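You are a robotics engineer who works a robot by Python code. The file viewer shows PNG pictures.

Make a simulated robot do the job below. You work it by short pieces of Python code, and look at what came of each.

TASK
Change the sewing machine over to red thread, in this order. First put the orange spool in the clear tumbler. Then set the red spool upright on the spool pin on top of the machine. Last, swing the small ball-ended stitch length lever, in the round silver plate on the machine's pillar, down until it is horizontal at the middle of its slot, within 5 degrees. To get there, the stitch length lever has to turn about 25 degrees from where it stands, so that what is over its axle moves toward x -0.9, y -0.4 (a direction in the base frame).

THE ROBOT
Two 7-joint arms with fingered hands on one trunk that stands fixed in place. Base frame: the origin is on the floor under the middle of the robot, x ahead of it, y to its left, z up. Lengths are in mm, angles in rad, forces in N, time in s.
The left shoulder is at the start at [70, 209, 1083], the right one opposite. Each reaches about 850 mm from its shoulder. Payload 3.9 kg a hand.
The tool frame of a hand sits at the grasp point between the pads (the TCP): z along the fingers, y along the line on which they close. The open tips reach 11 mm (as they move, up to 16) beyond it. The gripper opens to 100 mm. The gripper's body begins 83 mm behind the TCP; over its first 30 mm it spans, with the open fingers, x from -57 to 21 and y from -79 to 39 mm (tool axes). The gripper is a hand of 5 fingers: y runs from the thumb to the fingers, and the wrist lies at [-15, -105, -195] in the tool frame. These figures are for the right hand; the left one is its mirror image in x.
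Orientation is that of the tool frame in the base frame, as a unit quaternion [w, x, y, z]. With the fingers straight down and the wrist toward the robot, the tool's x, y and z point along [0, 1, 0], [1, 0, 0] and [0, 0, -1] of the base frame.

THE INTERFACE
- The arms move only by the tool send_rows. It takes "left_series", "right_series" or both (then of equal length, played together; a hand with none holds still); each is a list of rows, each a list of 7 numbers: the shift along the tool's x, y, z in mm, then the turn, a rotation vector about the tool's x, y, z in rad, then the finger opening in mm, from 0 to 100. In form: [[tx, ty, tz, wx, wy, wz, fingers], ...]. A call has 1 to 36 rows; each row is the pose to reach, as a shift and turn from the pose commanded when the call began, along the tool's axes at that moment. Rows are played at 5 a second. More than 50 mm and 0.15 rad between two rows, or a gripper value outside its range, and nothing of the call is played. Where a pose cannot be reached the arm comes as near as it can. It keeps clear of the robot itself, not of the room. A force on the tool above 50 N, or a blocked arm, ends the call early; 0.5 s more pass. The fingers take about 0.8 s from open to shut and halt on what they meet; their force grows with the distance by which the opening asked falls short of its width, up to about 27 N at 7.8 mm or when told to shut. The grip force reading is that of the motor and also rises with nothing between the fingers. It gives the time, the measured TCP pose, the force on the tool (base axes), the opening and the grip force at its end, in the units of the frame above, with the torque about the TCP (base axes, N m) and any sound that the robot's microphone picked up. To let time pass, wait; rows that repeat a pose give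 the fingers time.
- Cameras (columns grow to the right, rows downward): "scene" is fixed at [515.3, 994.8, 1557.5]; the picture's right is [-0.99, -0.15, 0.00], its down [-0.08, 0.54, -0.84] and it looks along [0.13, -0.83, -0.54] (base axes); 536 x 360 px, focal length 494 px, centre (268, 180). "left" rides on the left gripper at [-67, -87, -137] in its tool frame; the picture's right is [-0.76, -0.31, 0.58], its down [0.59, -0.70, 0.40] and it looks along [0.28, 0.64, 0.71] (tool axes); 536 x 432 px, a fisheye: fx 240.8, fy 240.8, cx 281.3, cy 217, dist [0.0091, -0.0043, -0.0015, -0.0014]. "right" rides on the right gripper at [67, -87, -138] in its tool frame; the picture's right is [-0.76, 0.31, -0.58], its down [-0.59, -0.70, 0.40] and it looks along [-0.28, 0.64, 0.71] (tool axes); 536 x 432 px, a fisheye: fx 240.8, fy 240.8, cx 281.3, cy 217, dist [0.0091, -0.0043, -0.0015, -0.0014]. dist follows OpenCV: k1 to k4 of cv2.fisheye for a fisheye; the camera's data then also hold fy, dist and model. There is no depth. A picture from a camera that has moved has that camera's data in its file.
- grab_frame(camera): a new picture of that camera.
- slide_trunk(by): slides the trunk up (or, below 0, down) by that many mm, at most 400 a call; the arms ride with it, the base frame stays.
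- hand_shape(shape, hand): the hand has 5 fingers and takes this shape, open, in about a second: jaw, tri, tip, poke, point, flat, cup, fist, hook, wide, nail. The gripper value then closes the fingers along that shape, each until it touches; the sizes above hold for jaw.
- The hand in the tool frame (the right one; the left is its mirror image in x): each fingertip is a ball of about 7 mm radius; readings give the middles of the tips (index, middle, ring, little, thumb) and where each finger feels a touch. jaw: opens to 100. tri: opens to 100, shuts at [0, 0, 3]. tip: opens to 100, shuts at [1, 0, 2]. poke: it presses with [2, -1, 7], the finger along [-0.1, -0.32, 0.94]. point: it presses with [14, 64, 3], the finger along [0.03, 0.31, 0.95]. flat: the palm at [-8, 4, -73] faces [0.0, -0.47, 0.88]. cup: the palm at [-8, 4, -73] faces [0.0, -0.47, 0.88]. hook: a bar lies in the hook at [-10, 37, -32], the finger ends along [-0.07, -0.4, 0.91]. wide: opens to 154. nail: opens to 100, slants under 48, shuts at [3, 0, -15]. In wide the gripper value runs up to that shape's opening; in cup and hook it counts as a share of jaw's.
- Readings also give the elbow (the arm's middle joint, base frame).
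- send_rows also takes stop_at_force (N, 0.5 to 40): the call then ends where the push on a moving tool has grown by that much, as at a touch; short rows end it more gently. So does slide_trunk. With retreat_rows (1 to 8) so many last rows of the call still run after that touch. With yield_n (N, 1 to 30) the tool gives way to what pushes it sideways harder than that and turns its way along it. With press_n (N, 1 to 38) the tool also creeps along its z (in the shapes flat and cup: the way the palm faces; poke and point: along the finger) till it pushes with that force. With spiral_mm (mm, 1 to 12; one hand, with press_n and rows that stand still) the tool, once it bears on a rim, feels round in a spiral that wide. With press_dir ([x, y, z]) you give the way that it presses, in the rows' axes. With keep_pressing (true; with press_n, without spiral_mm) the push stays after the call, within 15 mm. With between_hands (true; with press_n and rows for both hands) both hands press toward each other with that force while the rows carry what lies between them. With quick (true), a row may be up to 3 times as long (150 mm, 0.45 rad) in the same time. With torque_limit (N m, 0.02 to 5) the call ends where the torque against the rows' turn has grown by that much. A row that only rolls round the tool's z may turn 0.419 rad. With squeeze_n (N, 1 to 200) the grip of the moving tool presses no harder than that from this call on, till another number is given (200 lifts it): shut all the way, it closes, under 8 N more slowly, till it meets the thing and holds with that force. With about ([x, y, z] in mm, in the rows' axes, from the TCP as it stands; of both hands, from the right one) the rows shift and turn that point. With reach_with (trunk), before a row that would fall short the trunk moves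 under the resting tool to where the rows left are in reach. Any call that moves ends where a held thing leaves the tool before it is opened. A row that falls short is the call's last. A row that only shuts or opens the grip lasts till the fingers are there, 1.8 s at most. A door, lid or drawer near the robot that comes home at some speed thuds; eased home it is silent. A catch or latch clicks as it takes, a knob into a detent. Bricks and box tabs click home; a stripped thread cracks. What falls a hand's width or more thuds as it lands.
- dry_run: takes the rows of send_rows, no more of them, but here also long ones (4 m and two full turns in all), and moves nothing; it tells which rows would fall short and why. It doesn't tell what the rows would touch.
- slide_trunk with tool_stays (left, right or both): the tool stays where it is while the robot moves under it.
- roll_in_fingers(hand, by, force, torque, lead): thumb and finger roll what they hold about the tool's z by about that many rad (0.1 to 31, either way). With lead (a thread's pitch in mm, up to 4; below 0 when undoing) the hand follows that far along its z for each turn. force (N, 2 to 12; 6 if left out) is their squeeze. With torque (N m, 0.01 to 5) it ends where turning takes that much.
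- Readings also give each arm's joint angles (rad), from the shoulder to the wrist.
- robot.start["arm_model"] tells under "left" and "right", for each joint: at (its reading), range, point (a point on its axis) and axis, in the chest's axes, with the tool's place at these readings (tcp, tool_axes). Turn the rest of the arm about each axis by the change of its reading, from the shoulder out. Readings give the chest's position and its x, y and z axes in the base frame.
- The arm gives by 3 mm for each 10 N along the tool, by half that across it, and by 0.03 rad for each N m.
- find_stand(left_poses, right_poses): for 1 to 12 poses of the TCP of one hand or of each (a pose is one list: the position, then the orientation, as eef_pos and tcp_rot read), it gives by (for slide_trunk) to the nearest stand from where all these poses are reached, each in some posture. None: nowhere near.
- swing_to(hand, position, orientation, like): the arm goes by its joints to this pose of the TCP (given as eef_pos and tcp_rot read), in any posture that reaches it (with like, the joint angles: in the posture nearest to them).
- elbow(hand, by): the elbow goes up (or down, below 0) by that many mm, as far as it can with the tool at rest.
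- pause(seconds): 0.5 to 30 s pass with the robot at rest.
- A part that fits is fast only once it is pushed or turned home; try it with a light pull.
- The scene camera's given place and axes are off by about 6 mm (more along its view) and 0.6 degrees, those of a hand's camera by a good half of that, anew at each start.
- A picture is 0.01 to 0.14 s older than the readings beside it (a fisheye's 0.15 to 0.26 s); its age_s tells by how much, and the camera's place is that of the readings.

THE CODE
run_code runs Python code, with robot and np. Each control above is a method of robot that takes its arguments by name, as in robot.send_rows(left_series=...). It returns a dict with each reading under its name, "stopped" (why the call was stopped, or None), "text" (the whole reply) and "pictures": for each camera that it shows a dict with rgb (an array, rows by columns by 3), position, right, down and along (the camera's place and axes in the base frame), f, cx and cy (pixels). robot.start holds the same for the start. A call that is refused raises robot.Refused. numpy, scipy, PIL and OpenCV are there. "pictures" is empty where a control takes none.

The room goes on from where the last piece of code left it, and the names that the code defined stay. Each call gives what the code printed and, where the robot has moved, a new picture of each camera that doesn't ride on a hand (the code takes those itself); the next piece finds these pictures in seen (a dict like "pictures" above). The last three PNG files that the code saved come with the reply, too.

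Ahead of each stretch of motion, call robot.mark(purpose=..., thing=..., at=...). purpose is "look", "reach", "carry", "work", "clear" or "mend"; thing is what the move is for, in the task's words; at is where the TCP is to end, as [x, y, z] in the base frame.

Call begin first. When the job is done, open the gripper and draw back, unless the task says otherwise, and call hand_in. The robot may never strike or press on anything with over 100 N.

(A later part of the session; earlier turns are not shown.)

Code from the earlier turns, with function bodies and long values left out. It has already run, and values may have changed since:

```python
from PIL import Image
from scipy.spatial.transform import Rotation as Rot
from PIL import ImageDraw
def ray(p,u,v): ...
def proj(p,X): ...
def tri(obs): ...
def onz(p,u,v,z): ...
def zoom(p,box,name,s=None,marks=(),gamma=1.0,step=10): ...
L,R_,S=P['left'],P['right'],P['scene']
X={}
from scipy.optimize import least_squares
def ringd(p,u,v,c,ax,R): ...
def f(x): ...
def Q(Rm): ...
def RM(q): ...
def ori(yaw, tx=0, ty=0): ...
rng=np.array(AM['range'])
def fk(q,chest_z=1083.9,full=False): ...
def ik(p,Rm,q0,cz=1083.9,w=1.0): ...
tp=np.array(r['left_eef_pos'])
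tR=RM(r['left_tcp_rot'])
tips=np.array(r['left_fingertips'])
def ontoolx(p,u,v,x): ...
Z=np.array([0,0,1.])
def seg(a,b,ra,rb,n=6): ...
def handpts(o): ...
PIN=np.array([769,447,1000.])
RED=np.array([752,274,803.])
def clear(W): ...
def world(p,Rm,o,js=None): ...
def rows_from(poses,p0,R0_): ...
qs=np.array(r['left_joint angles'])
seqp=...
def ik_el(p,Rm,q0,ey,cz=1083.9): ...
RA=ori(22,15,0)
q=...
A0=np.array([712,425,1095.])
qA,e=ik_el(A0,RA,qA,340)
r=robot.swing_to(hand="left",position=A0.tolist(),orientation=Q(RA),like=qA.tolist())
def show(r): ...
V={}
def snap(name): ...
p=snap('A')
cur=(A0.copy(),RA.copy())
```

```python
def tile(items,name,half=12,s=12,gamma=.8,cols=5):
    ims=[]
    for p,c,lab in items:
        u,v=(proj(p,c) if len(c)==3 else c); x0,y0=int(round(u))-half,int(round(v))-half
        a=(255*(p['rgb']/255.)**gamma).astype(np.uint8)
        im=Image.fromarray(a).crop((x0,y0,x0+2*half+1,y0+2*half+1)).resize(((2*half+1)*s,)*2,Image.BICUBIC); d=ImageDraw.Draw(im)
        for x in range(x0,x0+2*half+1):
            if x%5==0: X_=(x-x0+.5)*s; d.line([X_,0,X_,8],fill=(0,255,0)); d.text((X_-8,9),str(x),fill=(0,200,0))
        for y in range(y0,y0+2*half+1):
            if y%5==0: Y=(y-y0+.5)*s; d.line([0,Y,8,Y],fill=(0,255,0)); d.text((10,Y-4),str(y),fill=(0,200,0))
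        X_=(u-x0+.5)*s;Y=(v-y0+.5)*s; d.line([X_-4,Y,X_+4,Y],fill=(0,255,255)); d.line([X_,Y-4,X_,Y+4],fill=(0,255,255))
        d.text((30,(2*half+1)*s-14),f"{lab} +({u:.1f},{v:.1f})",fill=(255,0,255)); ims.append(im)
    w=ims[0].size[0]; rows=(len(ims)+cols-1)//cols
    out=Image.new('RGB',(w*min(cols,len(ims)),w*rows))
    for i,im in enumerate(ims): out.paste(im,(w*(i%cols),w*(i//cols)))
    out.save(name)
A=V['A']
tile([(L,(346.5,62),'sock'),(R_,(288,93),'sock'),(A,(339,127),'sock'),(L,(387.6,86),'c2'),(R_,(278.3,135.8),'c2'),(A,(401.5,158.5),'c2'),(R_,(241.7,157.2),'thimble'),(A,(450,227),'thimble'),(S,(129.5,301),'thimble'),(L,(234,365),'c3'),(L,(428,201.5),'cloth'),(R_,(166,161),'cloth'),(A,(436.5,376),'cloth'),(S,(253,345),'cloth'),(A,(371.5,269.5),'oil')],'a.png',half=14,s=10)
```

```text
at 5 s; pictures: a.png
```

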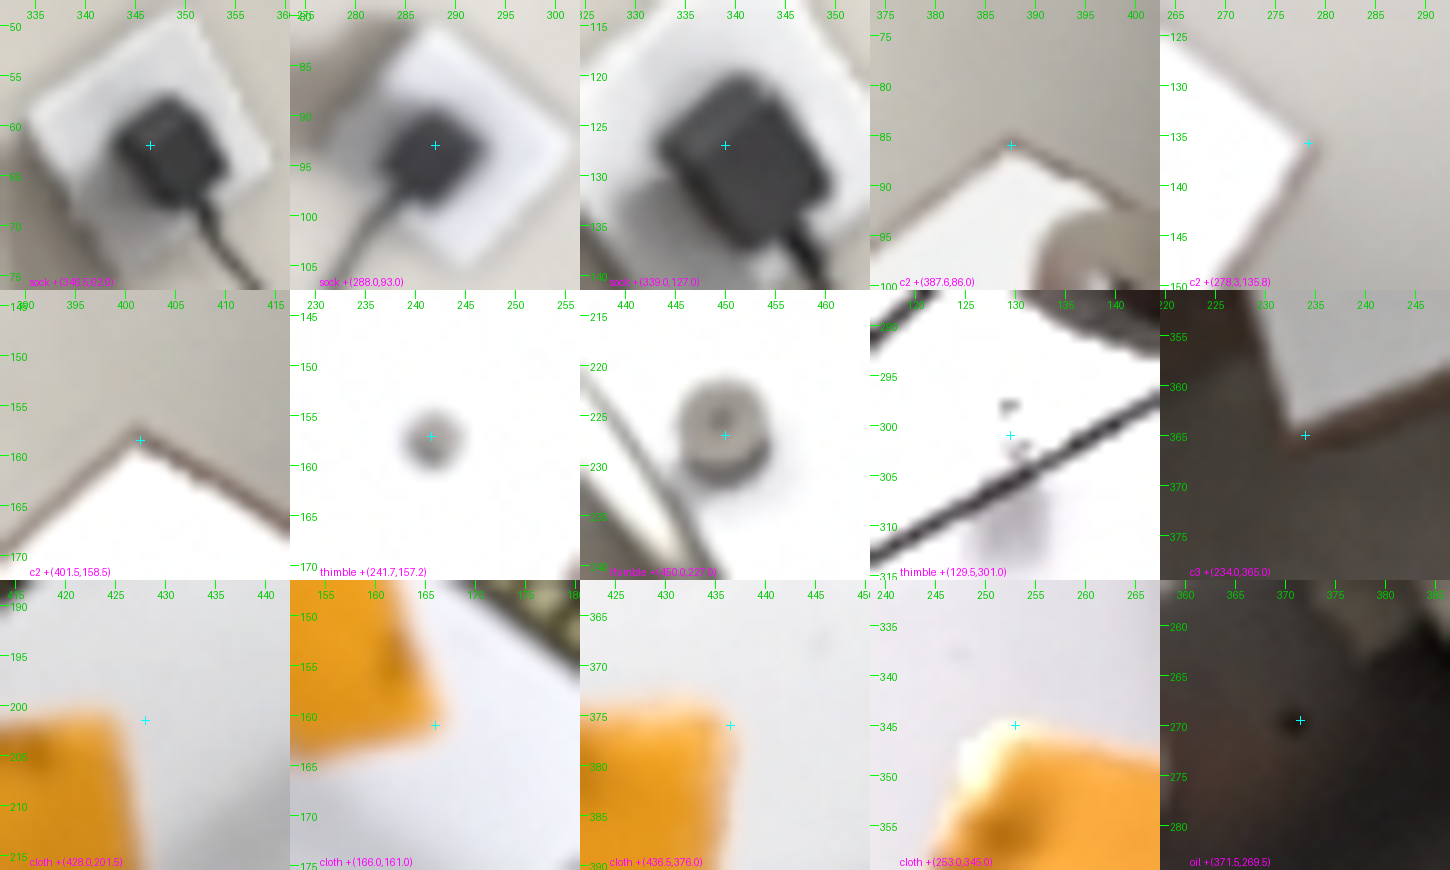

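```python
V['L']=L;V['R']=R_;V['S']=S
CAM={'L':'l','R':'r','S':'s','A':'l'}
OBS={
'orange':[('L',367.2,118.8,.3),('R',215.5,82.3,.3),('S',163.3,276.1,.3),('A',330.2,262.1,.3)],
'red':[('L',445.2,153.8,.3),('R',212.4,169.3,.3),('S',209,288.2,.3),('A',484.4,294.9,.3)],
'c1':[('L',512.3,174.3,.8),('R',215.3,238.3,.8),('S',268.8,248.3,.8)],
'c2':[('L',387.6,86,.6),('R',278.3,135.8,.6),('A',401,158.3,.6)],
'sock':[('L',348.5,62.7,.5),('R',288,94,.5),('A',341,128.7,.5)],
'thimble':[('R',242.3,156.6,.7),('A',449.7,225.4,.4),('S',129.4,298.1,.4)],
'cloth':[('L',425.3,200.3,.8),('R',167,161.5,.8),('A',436.8,374,.8),('S',251,343.8,.9)],
'rim':[('L',476.3,178.7,.6),('R',189.6,186,.6),('S',273.8,262.2,.6)],
'gbot':[('L',474.3,196,.6),('R',181.3,201.7,.6),('S',273.3,292.2,.6)],
'bed':[('L',433.3,171.5,1),('R',197.3,165.8,1),('S',215,319.5,1),('A',461,319.5,1)],
'brush':[('R',202.7,214,.5),('S',263,266.3,.5)],
'ball':[('S',195,313.7,.7),('A',411.5,309.3,.7),('R',199.3,131.8,1.5)],
}
rA=V['A']['r']
def tipw(rr,i): return np.array(rr['left_eef_pos'])+RM(rr['left_tcp_rot'])@np.array(rr['left_fingertips'][i])
KNOWN=[('S',tipw(rA,1),159.3,224.5,1.),('S',tipw(rA,4),235.3,225.5,1.),('S',tp+tR@tips[1],419.5,187.5,2.),('S',tp+tR@tips[4],503,166.5,2.)]
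def corr(p,c):
    B=np.c_[p['right'],p['down'],p['along']]; U,_,Vt=np.linalg.svd(B); B=U@Vt
    q=dict(p); q['position']=p['position']+B@c[:3]; B2=B@Rot.from_rotvec(c[3:]/1000).as_matrix()
    q['right'],q['down'],q['along']=B2.T; return q
SIG={'s':np.array([3,3,6,7,7,7.]),'l':np.array([2,2,3,4.5,4.5,4.5]),'r':np.array([2,2,3,4.5,4.5,4.5])}
def BA(verbose=True):
    global C,XP
    names=list(OBS); x0=np.r_[np.zeros(18),np.concatenate([tri([(V[v],a,b) for v,a,b,s in OBS[n]])[0] for n in names])]
    def f(x,det=False):
        c={'s':x[:6],'l':x[6:12],'r':x[12:18]}; W={v:corr(V[v],c[CAM[v]]) for v in CAM}; res=[];D={}
        for i,n in enumerate(names):
            D[n]=[]
            for v,a,b,s in OBS[n]:
                e=proj(W[v],x[18+3*i:21+3*i])-[a,b]; res+=list(e/s); D[n].append((v,e.round(1).tolist()))
        D['known']=[]
        for v,Xw,a,b,s in KNOWN:
            e=proj(W[v],Xw)-[a,b]; res+=list(e/s); D['known'].append((v,e.round(1).tolist()))
        for k in c: res+=list(c[k]/SIG[k])
        return D if det else np.array(res)
    s=least_squares(f,x0); x=s.x; cov=np.linalg.inv(s.jac.T@s.jac); sd=np.sqrt(np.diag(cov))
    C={'s':x[:6],'l':x[6:12],'r':x[12:18]}; XP={n:x[18+3*i:21+3*i] for i,n in enumerate(names)}
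    if verbose:
        D=f(x,True); print(C,'chi2',2*s.cost,len(s.fun)-len(x))
        for i,n in enumerate(names): print(n,XP[n],'sd',sd[18+3*i:21+3*i].round(1),D[n])
        print(D['known'])
BA()
def cv(v): return corr(V[v],C[CAM[v]])
def circ(c,r,n=16,ax=Z):
    e1=np.cross(ax,[1,0,0.1]);e1/=np.linalg.norm(e1);e2=np.cross(ax,e1)
    return [c+r*(np.cos(t)*e1+np.sin(t)*e2) for t in np.linspace(0,2*np.pi,n,endpoint=False)]
o=XP['orange']
zoom(cv('A'),(310,240,370,300),'a.png',12,gamma=1.0,step=5,marks=circ(o,14)+circ(o-[0,0,42],14))
zoom(cv('S'),(145,262,225,312),'b.png',14,gamma=1.0,step=5,marks=circ(o,14)+circ(o-[0,0,42],14)+circ(XP['red'],14)+circ(XP['red']-[0,0,42],14))
```

```text
{'s': array([-2.7 ,  0.95,  6.78, -2.55,  3.16,  0.09]), 'l': array([-0.5 ,  1.24,  7.3 , -4.1 ,  1.64,  5.13]), 'r': array([ 0.9 , -0.08,  0.61, -5.74, -0.03,  7.05])} chi2 33.22759657317127 50
orange [769.91 447.49 996.01] sd [1.2 1.5 1.6] [('L', [0.0, 0.1]), ('R', [0.3, -0.0]), ('S', [-0.1, -0.1]), ('A', [-0.0, 0.2])]
red [752.17 274.66 798.48] sd [1.5 1.7 2.3] [('L', [0.1, 0.2]), ('R', [0.1, 0.0]), ('S', [0.2, -0.0]), ('A', [-0.2, -0.2])]
c1 [654.74  88.72 761.3 ] sd [2.3 2.7 3.8] [('L', [0.2, -0.2]), ('R', [-0.3, 0.0]), ('S', [-0.1, 0.0])]
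c2 [1191.26  354.91  758.68] sd [9.6 2.3 7.7] [('L', [0.2, 0.3]), ('R', [-0.1, 0.0]), ('A', [-0.2, -0.2])]
sock [1196.62  457.77  924.89] sd [8.7 2.7 4.9] [('L', [0.2, 0.3]), ('R', [-0.2, 0.4]), ('A', [-0.4, -0.4])]
thimble [921.92 298.71 765.87] sd [2.1 1.9 2.9] [('R', [0.3, 0.4]), ('A', [-0.2, -0.4]), ('S', [0.4, 0.3])]
cloth [647.87 369.59 759.58] sd [1.7 2.  3. ] [('L', [0.4, 0.4]), ('R', [-0.1, -0.1]), ('A', [-0.1, 0.2]), ('S', [-0.7, -0.2])]
rim [623.04 230.29 848.88] sd [1.6 2.  2.4] [('L', [0.5, -0.1]), ('R', [-0.3, -0.2]), ('S', [-0.3, 0.1])]
gbot [623.29 229.1  760.6 ] sd [1.8 2.1 2.9] [('L', [0.2, -0.0]), ('R', [-0.1, -0.1]), ('S', [-0.1, 0.0])]
bed [732.57 320.6  759.63] sd [2.  2.2 3.5] [('L', [0.6, -0.2]), ('R', [-0.9, 0.5]), ('S', [-0.9, -0.5]), ('A', [-0.4, 0.4])]
brush [656.16 165.35 773.2 ] sd [1.8 2.2 2.9] [('R', [-0.0, 0.0]), ('S', [-0.0, -0.0])]
ball [745.34 390.4  849.97] sd [1.6 1.8 2.6] [('S', [0.3, 0.1]), ('A', [0.1, -0.3]), ('R', [-0.4, -0.8])]
[('S', [-0.2, -0.3]), ('S', [-0.8, -0.2]), ('S', [0.8, 0.8]), ('S', [-0.1, 1.4])]
a.png box (310, 240, 370, 300) scale 12
b.png box (145, 262, 225, 312) scale 14
at 5 s; pictures: a.png, b.png
```

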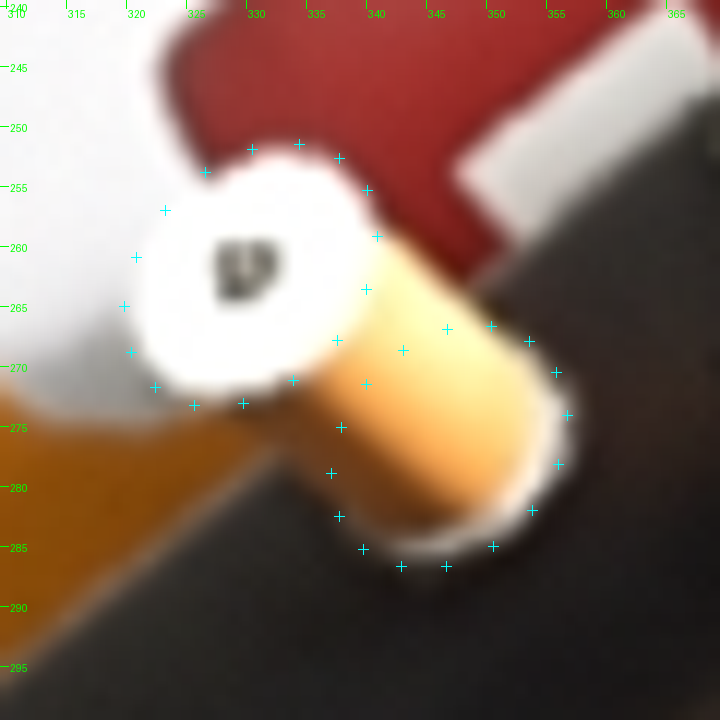

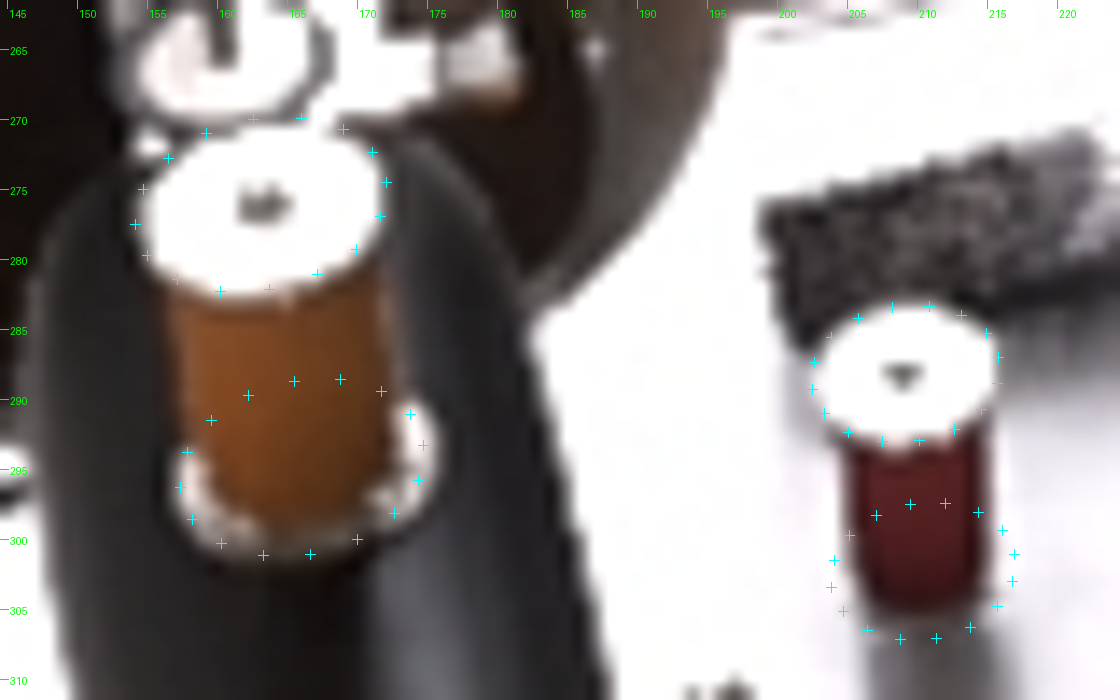

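```python
from scipy.interpolate import PchipInterpolator
from scipy.spatial.transform import Slerp
SIG['l'][2]=5; SIG['r'][2]=5
cur_o=100.
def path(wps,v=150.,w=0.5,nmin=2,ease=True):
    # wps: list of (p,R,o) after the present commanded pose; smooth curve through them
    ps=[cur[0]]+[np.array(a,float) for a,b,c in wps]; Rs=[cur[1]]+[b for a,b,c in wps]; os_=[cur_o]+[c for a,b,c in wps]
    T=[0]
    for i in range(len(wps)):
        T.append(T[-1]+max(np.linalg.norm(ps[i+1]-ps[i])/v,Rot.from_matrix(Rs[i].T@Rs[i+1]).magnitude()/w,1e-3))
    rv=[Rot.from_matrix(cur[1].T@b).as_rotvec() for b in Rs]
    F=PchipInterpolator(T,np.c_[ps,rv,os_]) 
    n=max(nmin,int(np.ceil(T[-1]*5*(1.3 if ease else 1))))
    s=np.arange(1,n+1)/n
    if ease: s=.4*s+.6*(3*s**2-2*s**3)
    out=F(s*T[-1])
    return [(x[:3],cur[1]@Rot.from_rotvec(x[3:6]).as_matrix(),float(np.clip(x[6],0,100))) for x in out]
def play(poses,dry=False,**kw):
    global cur,cur_o,r
    rows=rows_from(poses,*cur)
    if dry: d=robot.dry_run(left_series=rows); print(len(rows),d['text']); return d
    r=robot.send_rows(left_series=rows,**kw)
    cur_o=poses[-1][2]
    if r['stopped'] or 'press_n' in kw: cur=(np.array(r['left_eef_pos']),RM(r['left_tcp_rot']))
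    else: cur=(np.array(poses[-1][0],float),poses[-1][1])
    show(r); print('cmd',cur[0],'rot err',Rot.from_matrix(RM(r['left_tcp_rot'])@cur[1].T).as_rotvec()*1000)
    return r
BA(False); print(XP['orange'])
def hd(yaw): return np.array([np.cos(np.radians(yaw)),np.sin(np.radians(yaw)),0])
G0=XP['orange']-1.7*hd(22)
pp=path([(G0+[0,0,28],RA,54)],v=120)
play(pp)
p=snap('B'); CAM['B']='l'
zoom(cv('B'),(240,200,360,320),'b.png',8,gamma=1.0,marks=circ(XP['orange'],13.5)+[XP['orange']]+[tipw(r,i) for i in (0,1,4)])
zoom(corr(seen['scene'],C['s']),(120,210,230,320),'c.png',9,gamma=.8,marks=[tipw(r,i) for i in (0,1,4)])
```

```text
[770.43 447.6  995.67]
stopped None
t 6.3
left_eef_pos [768.2, 446.4, 1021.9]
left_tcp_rot [0.072, 0.554, 0.822, 0.107]
left_ft_force [0.6, -0.2, -0.8]
left_torque [-0.03, -0.01, 0.0]
left_opening 54.0
left_grasp_force 0.1
left_fingertips [[-8.4, 33.1, 5.1], [9.6, 34.3, 4.7], [22.4, -17.0, -40.5], [33.0, -16.5, -48.9], [0.4, -35.0, 3.5]]
left_joint angles [2.225, 0.487, 0.232, 0.848, -0.679, -0.616, 0.606]
left_elbow [292.1, 337.9, 1215.1]
chest position [-0.0, -0.7, 1083.6]
** left joints allow a turn about the tool's z of [0.698, -0.698]
cmd [ 768.85  446.97 1023.67] rot err [-0.97  2.89  0.77]
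b.png box (240, 200, 360, 320) scale 8
c.png box (120, 210, 230, 320) scale 9
at 6 s; pictures: scene, a.png, b.png, c.png
```

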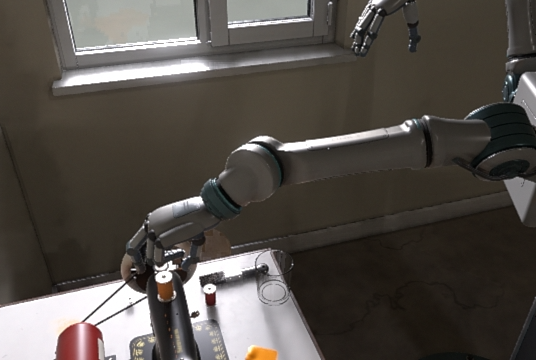

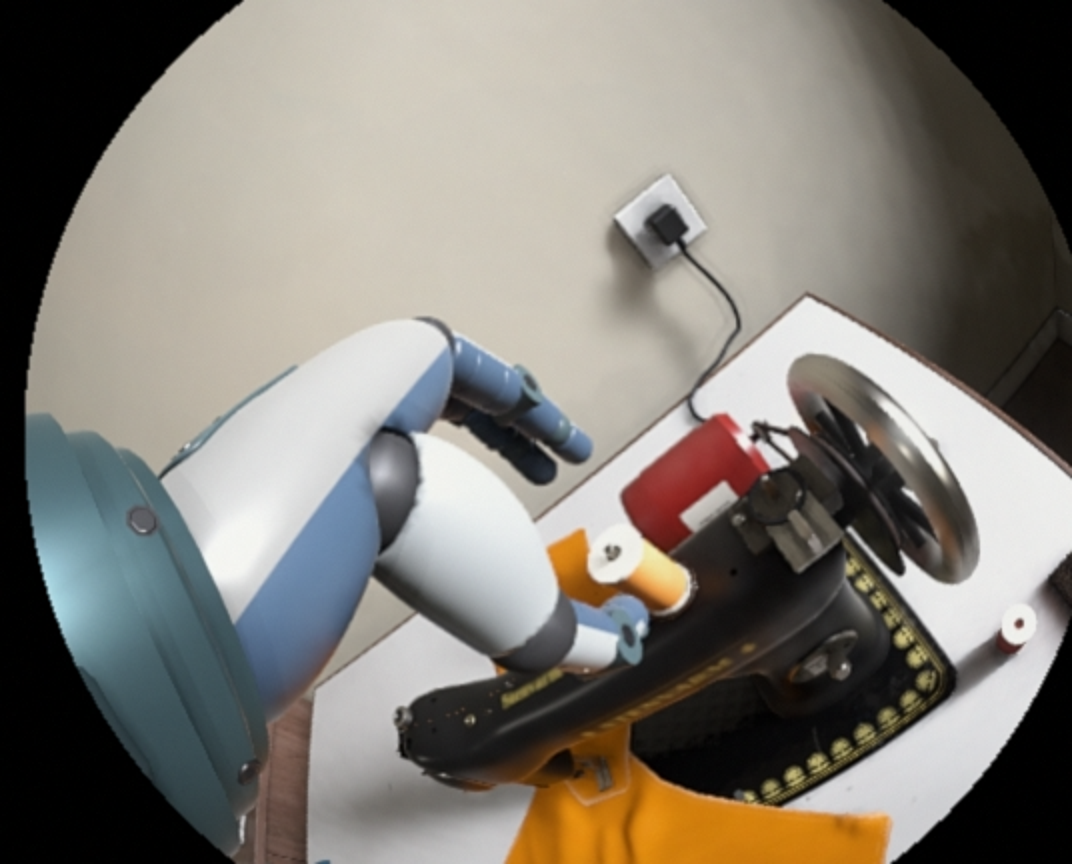

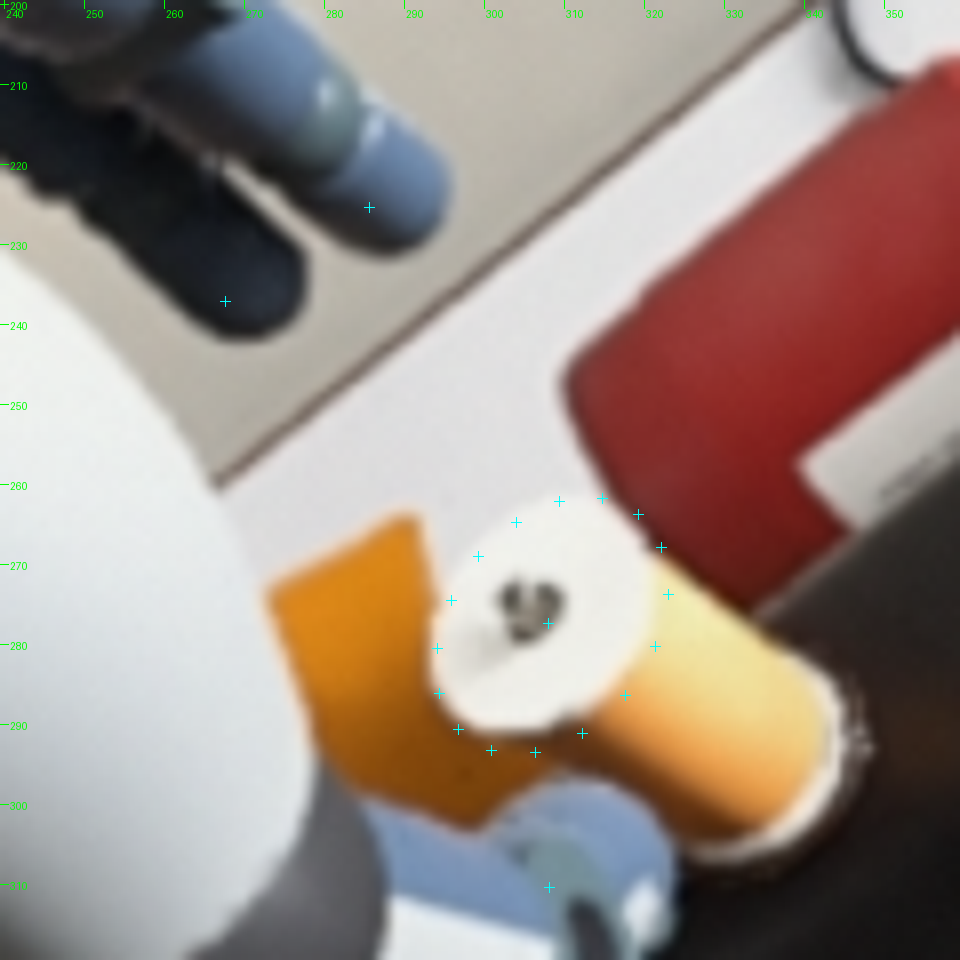

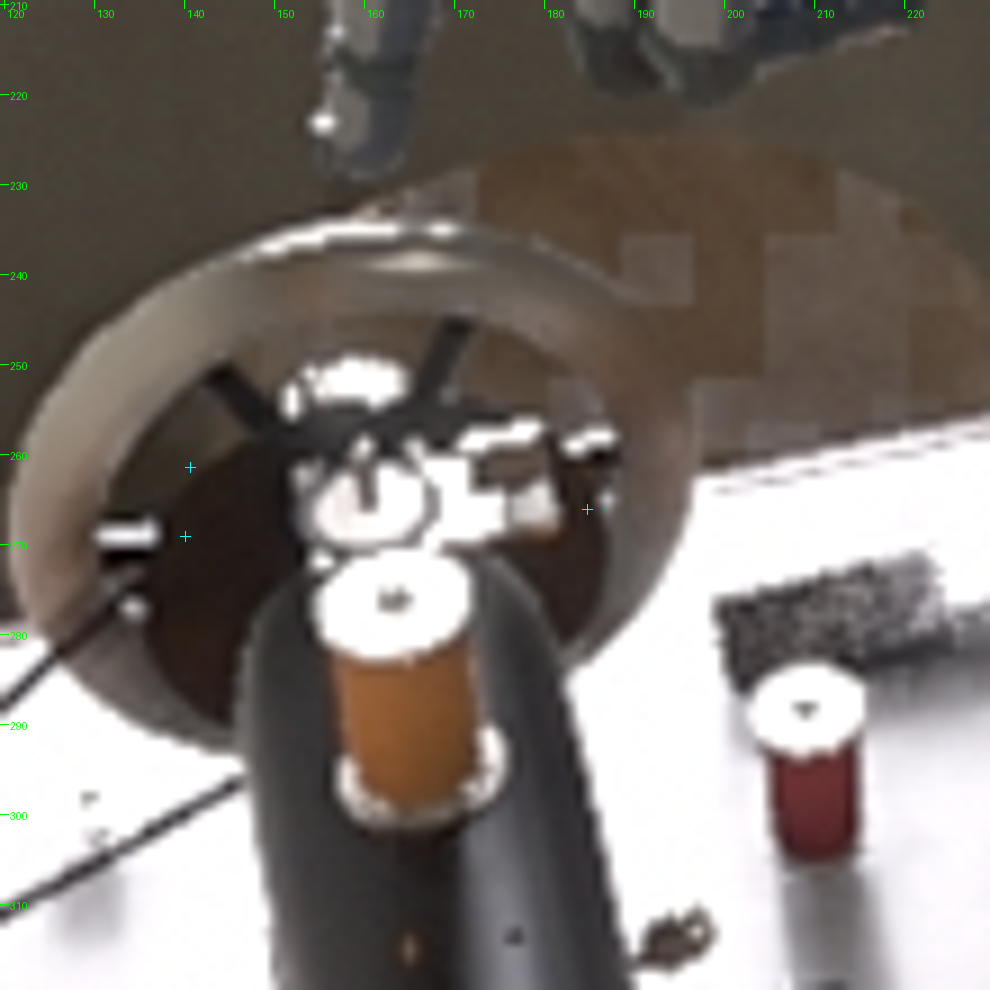

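```python
p=snap('B'); print(p['r']['left_eef_pos'],p['position'],p['r']['left_tcp_rot']); rB=p['r']
B=cv('B')
tile([(B,XP[n],n) for n in ['orange','red','c2','sock','cloth','bed','ball']]+[(B,tipw(rB,i),'tip') for i in (0,1)],'a.png',half=16,s=9)
zoom(corr(seen['scene'],C['s']),(120,210,230,320),'c.png',9,gamma=.8,marks=[tipw(rB,i) for i in (0,1,4)])
zoom(B,(390,305,440,355),'b.png',16,gamma=.6,step=5)
```

```text
[768.2, 446.4, 1021.9] [ 684.1  341.  1135. ] [0.072, 0.554, 0.822, 0.107]
c.png box (120, 210, 230, 320) scale 9
b.png box (390, 305, 440, 355) scale 16
at 6 s; pictures: a.png, c.png, b.png
```

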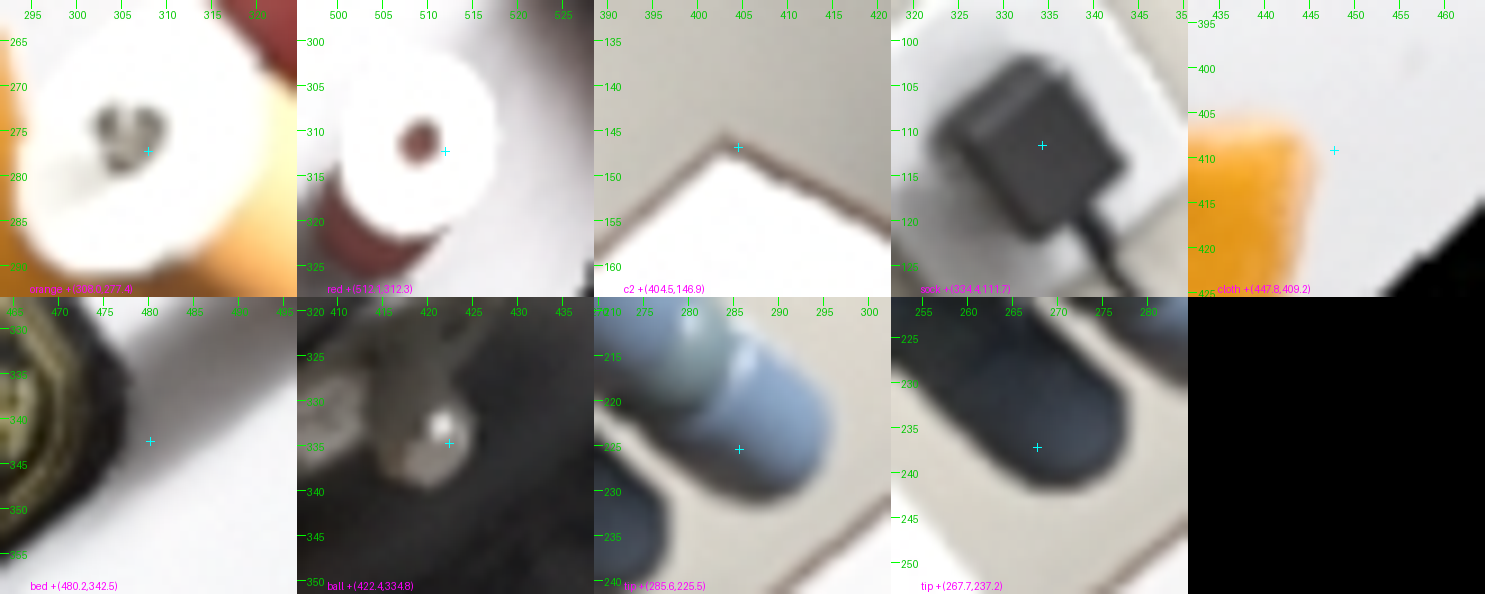

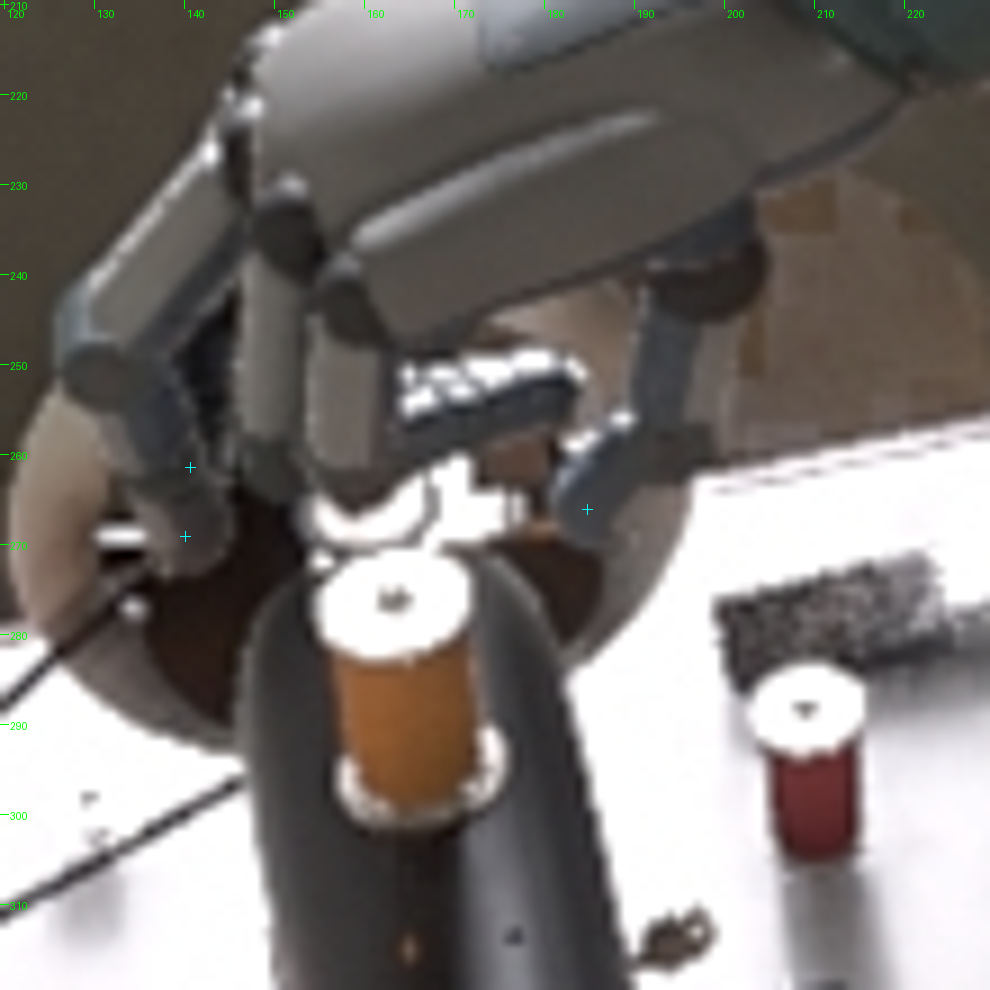

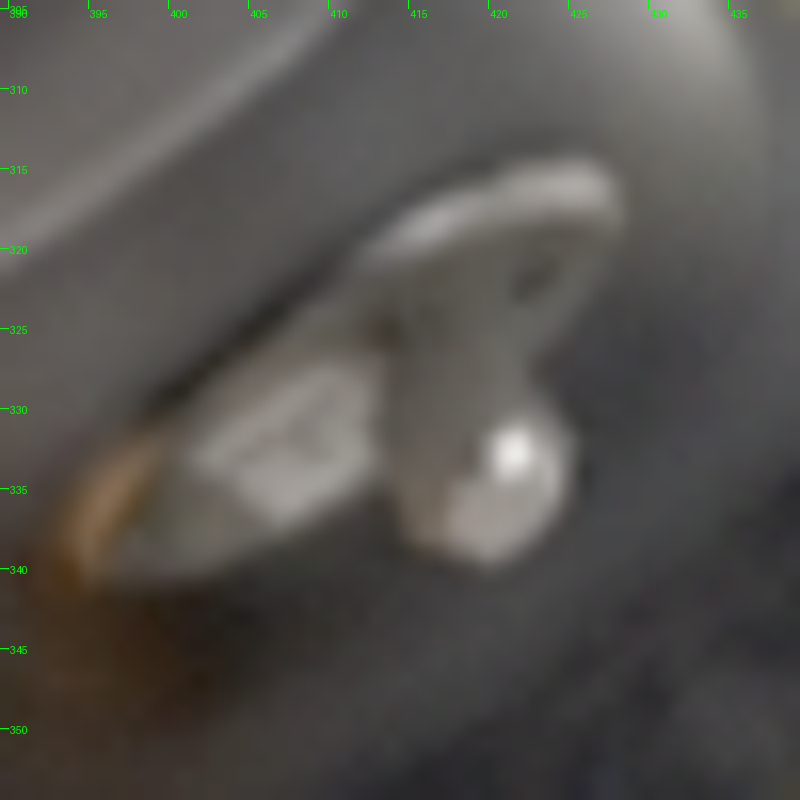

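```python
for n,o in {'orange':(306.2,275.8,.4),'red':(509.1,311.2,.3),'c2':(403,146.6,.6),'sock':(332.9,112,.5),'cloth':(445.8,406,.9),'ball':(419.6,334,.7)}.items(): OBS[n].append(('B',)+o)
KNOWN+= [('B',tipw(rB,0),287.3,223.2,1.),('B',tipw(rB,1),269.8,234.2,1.),('S',tipw(rB,1),140.2,268.6,.7),('S',tipw(rB,4),184.8,265.8,.7)]
def corr2(p,c,dv,fs):
    q=corr(p,c+dv); q['f']=p['f']*(1+fs/1000)
    if 'fy' in p: q['fy']=q['f']
    return q
def BA(verbose=True,fsig=3.):
    global C,XP,DV,FS
    names=list(OBS); vs=[v for v in CAM if CAM[v]=='l']; n0=19+6*len(vs)
    x0=np.r_[np.zeros(n0),np.concatenate([XP[n] if n in XP else tri([(V[v],a,b) for v,a,b,s in OBS[n]])[0] for n in names])]
    def f(x,det=False):
        c={'s':x[:6],'l':x[6:12],'r':x[12:18]}; dv={v:x[19+6*i:25+6*i] for i,v in enumerate(vs)}
        W={v:corr2(V[v],c[CAM[v]],dv.get(v,0),x[18] if CAM[v]=='l' else 0) for v in CAM}; res=[];D={}
        for i,n in enumerate(names):
            D[n]=[]
            for v,a,b,s in OBS[n]:
                e=proj(W[v],x[n0+3*i:n0+3+3*i])-[a,b]; res+=list(e/s); D[n].append((v,e.round(1).tolist()))
        D['known']=[]
        for v,Xw,a,b,s in KNOWN:
            w=W[v] if CAM[v]!='l' else corr2(V[v],c['l'],0,x[18])
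            e=proj(w,Xw)-[a,b]; res+=list(e/s); D['known'].append((v,e.round(1).tolist()))
        for k in c: res+=list(c[k]/SIG[k])
        res.append(x[18]/fsig)
        for v in dv: res+=list(dv[v]/[.6,.6,.6,1.5,1.5,1.5])
        return D if det else np.array(res)
    s=least_squares(f,x0); x=s.x; cov=np.linalg.inv(s.jac.T@s.jac); sd=np.sqrt(np.diag(cov))
    C={'s':x[:6],'l':x[6:12],'r':x[12:18]}; XP={n:x[n0+3*i:n0+3+3*i] for i,n in enumerate(names)}; FS=x[18]; DV={v:x[19+6*i:25+6*i] for i,v in enumerate(vs)}
    if verbose:
        D=f(x,True); print(C,FS,DV,'chi2',2*s.cost,len(s.fun)-len(x))
        for i,n in enumerate(names): print(n,XP[n],'sd',sd[n0+3*i:n0+3+3*i].round(1),D[n])
        print(D['known'])
def cv(v): return corr2(V[v],C[CAM[v]],DV.get(v,0),FS if CAM[v]=='l' else 0)
BA(fsig=10); BA()
```

```text
{'s': array([-0.26,  0.45,  6.45, -4.16, -0.16,  0.48]), 'l': array([-1.21,  2.58,  3.56, -4.57, -0.78,  0.58]), 'r': array([ 0.78,  0.26, -0.64, -3.44,  1.15,  4.19])} 3.2408300981422973 {'L': array([ 0.19,  0.27, -0.09, -0.86,  0.97,  0.48]), 'A': array([-0.43, -0.3 ,  0.75,  1.4 , -2.55, -0.58]), 'B': array([ 0.16, -0.27, -0.57, -0.4 ,  1.52,  0.18])} chi2 32.957445184429744 70
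orange [769.4  449.28 996.28] sd [0.7 0.7 0.8] [('L', [-0.0, 0.1]), ('R', [0.2, -0.0]), ('S', [0.1, 0.0]), ('A', [0.1, 0.0]), ('B', [-0.1, -0.1])]
red [753.41 275.95 797.53] sd [1.1 1.2 1.6] [('L', [0.0, 0.2]), ('R', [0.1, 0.0]), ('S', [0.1, 0.0]), ('A', [-0.4, -0.2]), ('B', [0.2, 0.1])]
c1 [656.38  89.05 759.6 ] sd [2.1 2.5 3.5] [('L', [0.1, -0.1]), ('R', [-0.3, 0.1]), ('S', [-0.2, -0.0])]
c2 [1197.59  358.88  757.07] sd [9.3 1.9 7.1] [('L', [-0.0, -0.2]), ('R', [0.0, -0.0]), ('A', [0.0, -0.1]), ('B', [0.0, 0.2])]
sock [1199.1   462.31  925.99] sd [7.9 2.5 4. ] [('L', [-0.0, -0.0]), ('R', [-0.2, 0.1]), ('A', [-0.2, -0.1]), ('B', [0.2, -0.0])]
thimble [923.22 300.87 766.26] sd [1.7 1.5 2.2] [('R', [0.3, 0.2]), ('A', [-0.1, -0.1]), ('S', [0.2, 0.1])]
cloth [649.19 370.65 757.6 ] sd [1.3 1.4 2.4] [('L', [0.3, 0.1]), ('R', [0.1, 0.0]), ('A', [-0.0, -0.3]), ('S', [-0.9, 0.2]), ('B', [0.2, 1.0])]
rim [623.81 230.92 847.79] sd [1.4 1.6 2.1] [('L', [0.3, -0.1]), ('R', [-0.3, -0.1]), ('S', [-0.2, 0.1])]
gbot [624.27 229.71 759.15] sd [1.6 1.8 2.6] [('L', [0.1, -0.1]), ('R', [-0.1, -0.0]), ('S', [-0.0, 0.0])]
bed [733.51 321.83 758.7 ] sd [1.8 1.7 3.2] [('L', [0.6, -0.3]), ('R', [-0.9, 0.5]), ('S', [-0.9, -0.5]), ('A', [-0.4, 0.4])]
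brush [657.48 166.08 771.79] sd [1.6 1.9 2.5] [('R', [-0.1, 0.0]), ('S', [-0.0, -0.0])]
ball [745.04 392.09 849.97] sd [1.1 1.1 2. ] [('S', [0.6, 0.2]), ('A', [-0.1, -0.0]), ('R', [-0.6, -0.9]), ('B', [0.1, -0.4])]
[('S', [-0.1, -0.7]), ('S', [-0.7, -0.7]), ('S', [0.3, 0.4]), ('S', [-0.3, 0.9]), ('B', [0.0, 0.4]), ('B', [-0.1, 0.8]), ('S', [-0.1, 0.0]), ('S', [-0.0, -0.1])]
{'s': array([-0.43,  0.55,  6.25, -3.96,  0.06,  0.32]), 'l': array([-1.1 ,  2.54,  4.27, -4.9 , -1.37,  0.46]), 'r': array([ 0.83,  0.37, -1.06, -3.54,  1.29,  4.09])} 1.0406446272006389 {'L': array([ 0.19,  0.28, -0.06, -1.01,  0.88,  0.53]), 'A': array([-0.41, -0.32,  0.76,  1.47, -2.56, -0.6 ]), 'B': array([ 0.14, -0.25, -0.6 , -0.37,  1.55,  0.14])} chi2 33.29824110452958 70
orange [769.42 449.32 996.31] sd [0.7 0.7 0.8] [('L', [0.0, 0.1]), ('R', [0.2, -0.0]), ('S', [0.1, 0.1]), ('A', [0.1, 0.0]), ('B', [-0.1, -0.1])]
red [753.35 275.83 797.49] sd [1.1 1.2 1.6] [('L', [-0.0, 0.2]), ('R', [0.1, 0.0]), ('S', [0.1, 0.0]), ('A', [-0.4, -0.2]), ('B', [0.2, 0.1])]
c1 [656.28  88.73 759.57] sd [2.1 2.5 3.5] [('L', [0.0, -0.1]), ('R', [-0.3, 0.1]), ('S', [-0.2, -0.1])]
c2 [1197.63  358.75  757.18] sd [9.3 1.9 7.1] [('L', [-0.0, -0.1]), ('R', [0.0, -0.1]), ('A', [0.0, -0.1]), ('B', [0.0, 0.2])]
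sock [1199.46  462.39  926.06] sd [7.9 2.4 4. ] [('L', [-0.1, 0.0]), ('R', [-0.2, 0.1]), ('A', [-0.2, -0.1]), ('B', [0.2, -0.0])]
thimble [923.19 300.76 766.2 ] sd [1.7 1.4 2.2] [('R', [0.3, 0.2]), ('A', [-0.1, -0.1]), ('S', [0.2, 0.1])]
cloth [649.03 370.51 757.54] sd [1.3 1.3 2.4] [('L', [0.3, 0.1]), ('R', [0.1, 0.0]), ('A', [-0.0, -0.3]), ('S', [-0.9, 0.1]), ('B', [0.1, 1.0])]
rim [623.73 230.76 847.77] sd [1.4 1.6 2.1] [('L', [0.3, -0.1]), ('R', [-0.3, -0.1]), ('S', [-0.2, 0.1])]
gbot [624.16 229.51 759.08] sd [1.5 1.7 2.6] [('L', [0.0, -0.1]), ('R', [-0.1, 0.0]), ('S', [-0.0, 0.0])]
bed [733.43 321.7  758.64] sd [1.8 1.7 3.2] [('L', [0.6, -0.3]), ('R', [-0.9, 0.5]), ('S', [-0.9, -0.5]), ('A', [-0.4, 0.4])]
brush [657.4  165.91 771.76] sd [1.6 1.8 2.5] [('R', [-0.1, 0.0]), ('S', [-0.0, -0.0])]
ball [745.01 392.09 850.01] sd [1.1 1.1 1.9] [('S', [0.6, 0.2]), ('A', [-0.1, -0.0]), ('R', [-0.6, -0.9]), ('B', [0.1, -0.4])]
[('S', [-0.0, -0.7]), ('S', [-0.7, -0.7]), ('S', [0.3, 0.4]), ('S', [-0.4, 1.0]), ('B', [0.0, 0.3]), ('B', [-0.1, 0.8]), ('S', [-0.1, 0.0]), ('S', [-0.0, -0.1])]
at 6 s; pictures: none, as the robot has not moved
```

```python
off=np.array(rB['left_eef_pos'])-cur[0]
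G0=XP['orange']-2.0*hd(22)-0.5*hd(112)+[0,0,-9.5]
print(G0,off)
pp=path([(G0-off+[0,0,15],RA,48),(G0-off,RA,42)],v=60)
play(pp)
print('err',np.array(r['left_eef_pos'])-G0)
if not r['stopped'] and np.linalg.norm(np.array(r['left_eef_pos'])-G0)<2.0 and np.linalg.norm(r['left_ft_force'])<2.5:
    play([(cur[0],RA,0.)],squeeze_n=8)
p=snap('C'); CAM['C']='l'; rC=p['r']
zoom(cv('C'),(240,200,360,320),'b.png',8,gamma=1.0,marks=circ(XP['orange'],13.5)+[XP['orange']]+[tipw(r,i) for i in (0,1,4)])
ps=robot.grab_frame(camera='scene')['pictures']['scene']
zoom(corr(ps,C['s']),(120,230,230,330),'c.png',9,gamma=.8,marks=[tipw(r,i) for i in (0,1,4)])
```

```text
[767.75 448.1  986.81] [-0.65 -0.57 -1.77]
stopped None
t 7.6
left_eef_pos [769.2, 449.2, 989.2]
left_tcp_rot [0.072, 0.554, 0.822, 0.108]
left_ft_force [0.1, -0.3, -0.3]
left_torque [-0.03, 0.03, -0.06]
left_opening 40.5
left_grasp_force 0.1
left_fingertips [[-9.1, 26.8, 4.9], [8.2, 27.3, 3.6], [22.4, -17.0, -40.5], [33.0, -16.5, -48.9], [0.1, -26.9, 2.2]]
left_joint angles [2.189, 0.482, 0.192, 0.881, -0.705, -0.525, 0.621]
left_elbow [295.9, 333.4, 1206.6]
chest position [-0.1, -0.7, 1083.6]
** left joints allow a turn about the tool's z of [0.698, -0.873]
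cmd [768.4  448.67 988.58] rot err [0.68 1.78 0.92]
err [1.45 1.1  2.39]
b.png box (240, 200, 360, 320) scale 8
c.png box (120, 230, 230, 330) scale 9
at 8 s; pictures: scene, a.png, b.png, c.png
```

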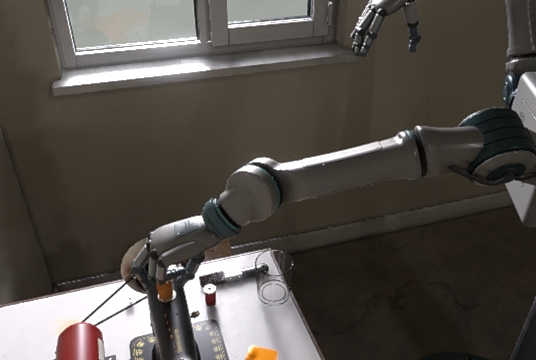

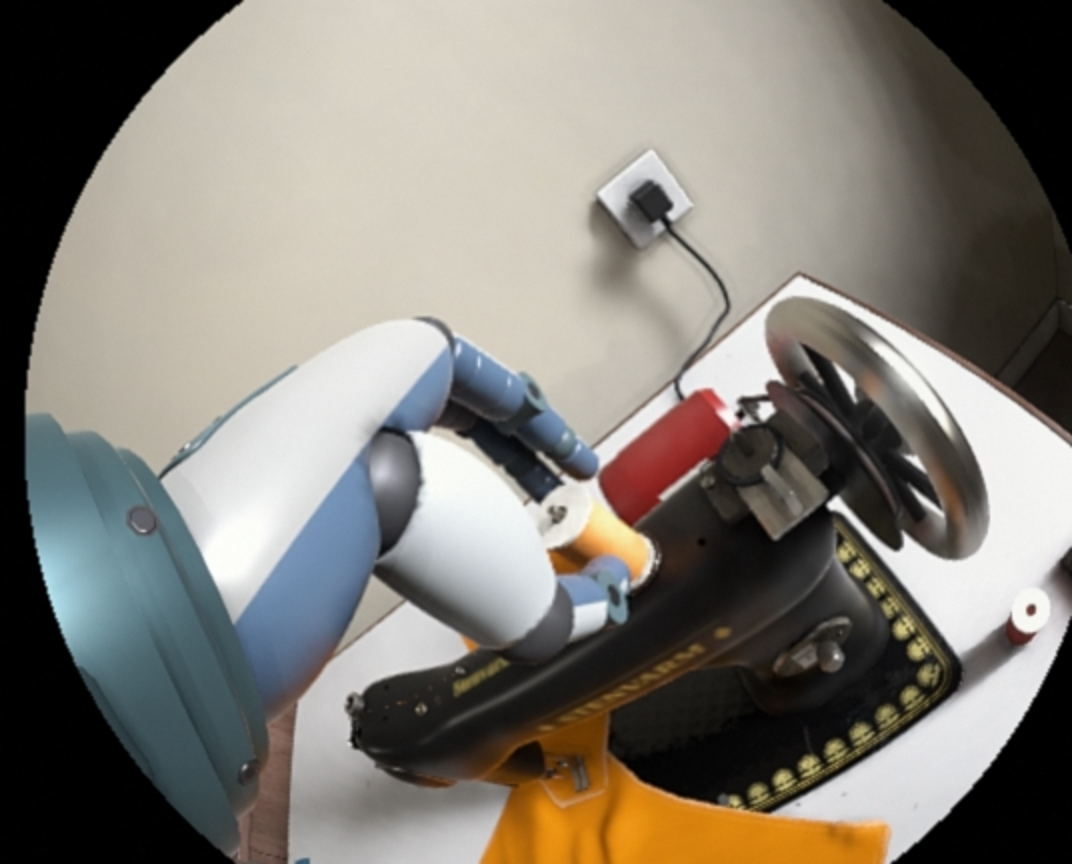

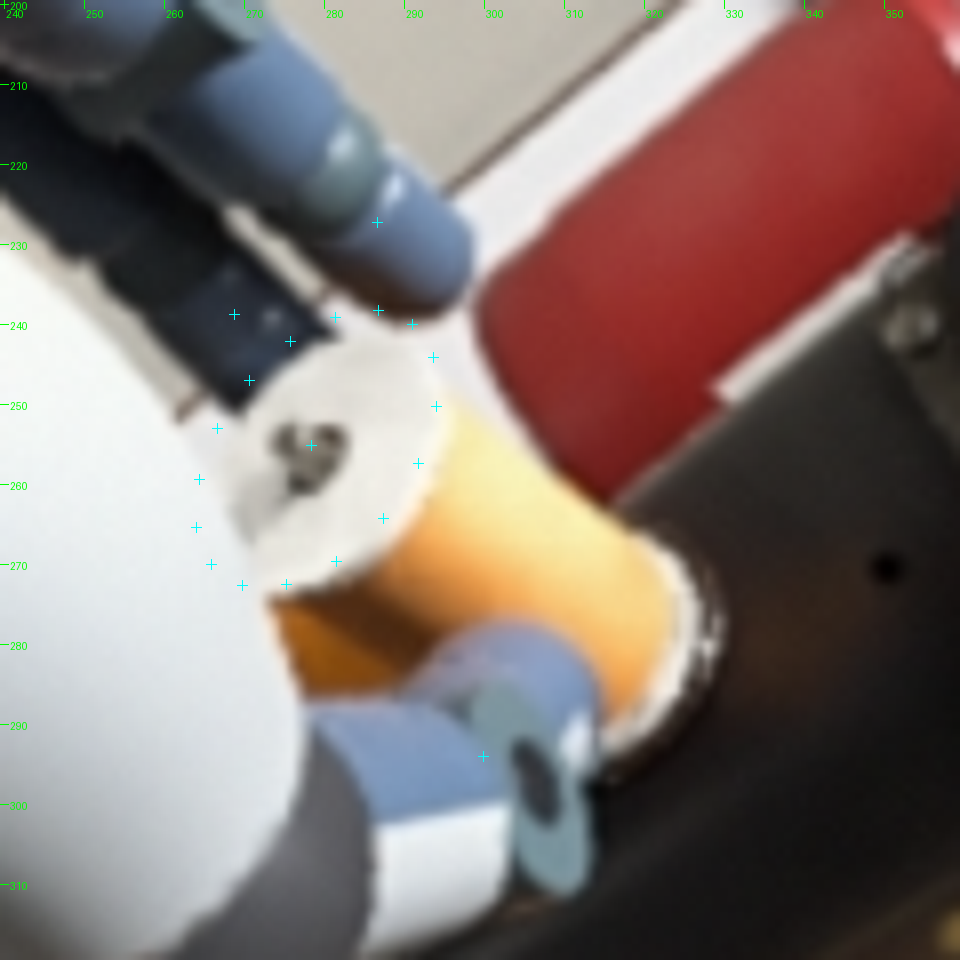

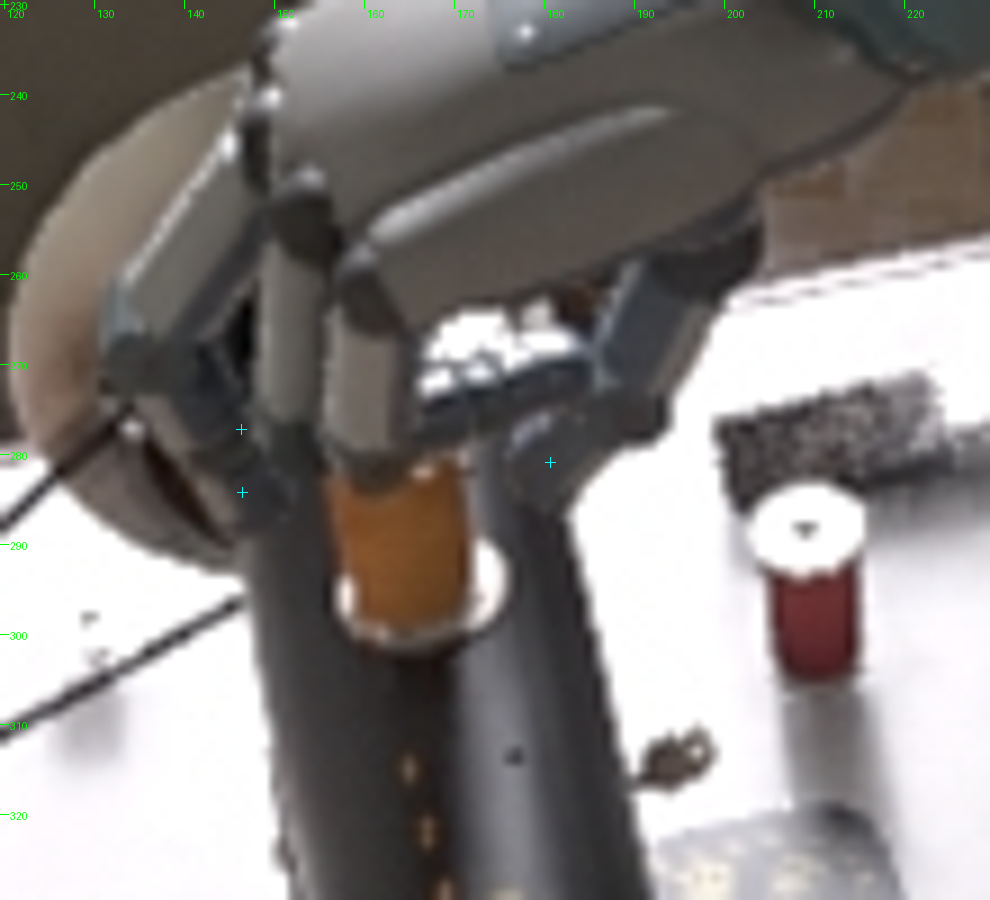

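```python
show(rC); print(V['C']['position'])
p=snap('C'); rC=p['r']; print(rC['left_eef_pos'],p['position'],rC['left_fingertips'])
print(fk(np.array(rC['left_joint angles']),1083.6)[0],fk(np.array(rB['left_joint angles']),1083.6)[0],fk(np.array(rA['left_joint angles']),1083.6)[0])
Cc=cv('C')
tile([(Cc,XP[n],n) for n in ['orange','red','c2','sock','cloth','ball']]+[(Cc,tipw(rC,i),'tip') for i in (0,4)],'a.png',half=16,s=10,cols=4)
```

```text
stopped None
t 7.6
left_eef_pos [769.2, 449.2, 989.2]
left_tcp_rot [0.072, 0.554, 0.822, 0.108]
left_ft_force [0.1, -0.3, -0.3]
left_torque [-0.03, 0.03, -0.06]
left_opening 40.5
left_grasp_force 0.1
left_fingertips [[-9.1, 26.8, 4.9], [8.2, 27.3, 3.6], [22.4, -17.0, -40.5], [33.0, -16.5, -48.9], [0.1, -26.9, 2.2]]
left_joint angles [2.189, 0.482, 0.192, 0.881, -0.705, -0.525, 0.621]
left_elbow [295.9, 333.4, 1206.6]
chest position [-0.1, -0.7, 1083.6]
** left joints allow a turn about the tool's z of [0.698, -0.873]
[ 685.3  342.8 1098.9]
[769.2, 449.2, 989.2] [ 685.3  342.8 1098.9] [[-9.1, 26.8, 4.9], [8.2, 27.3, 3.6], [22.4, -17.0, -40.5], [33.0, -16.5, -48.9], [0.1, -26.9, 2.2]]
[769.05 449.54 989.5 ] [ 767.94  447.66 1023.17] [ 711.74  425.   1095.42]
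at 8 s; pictures: a.png
```

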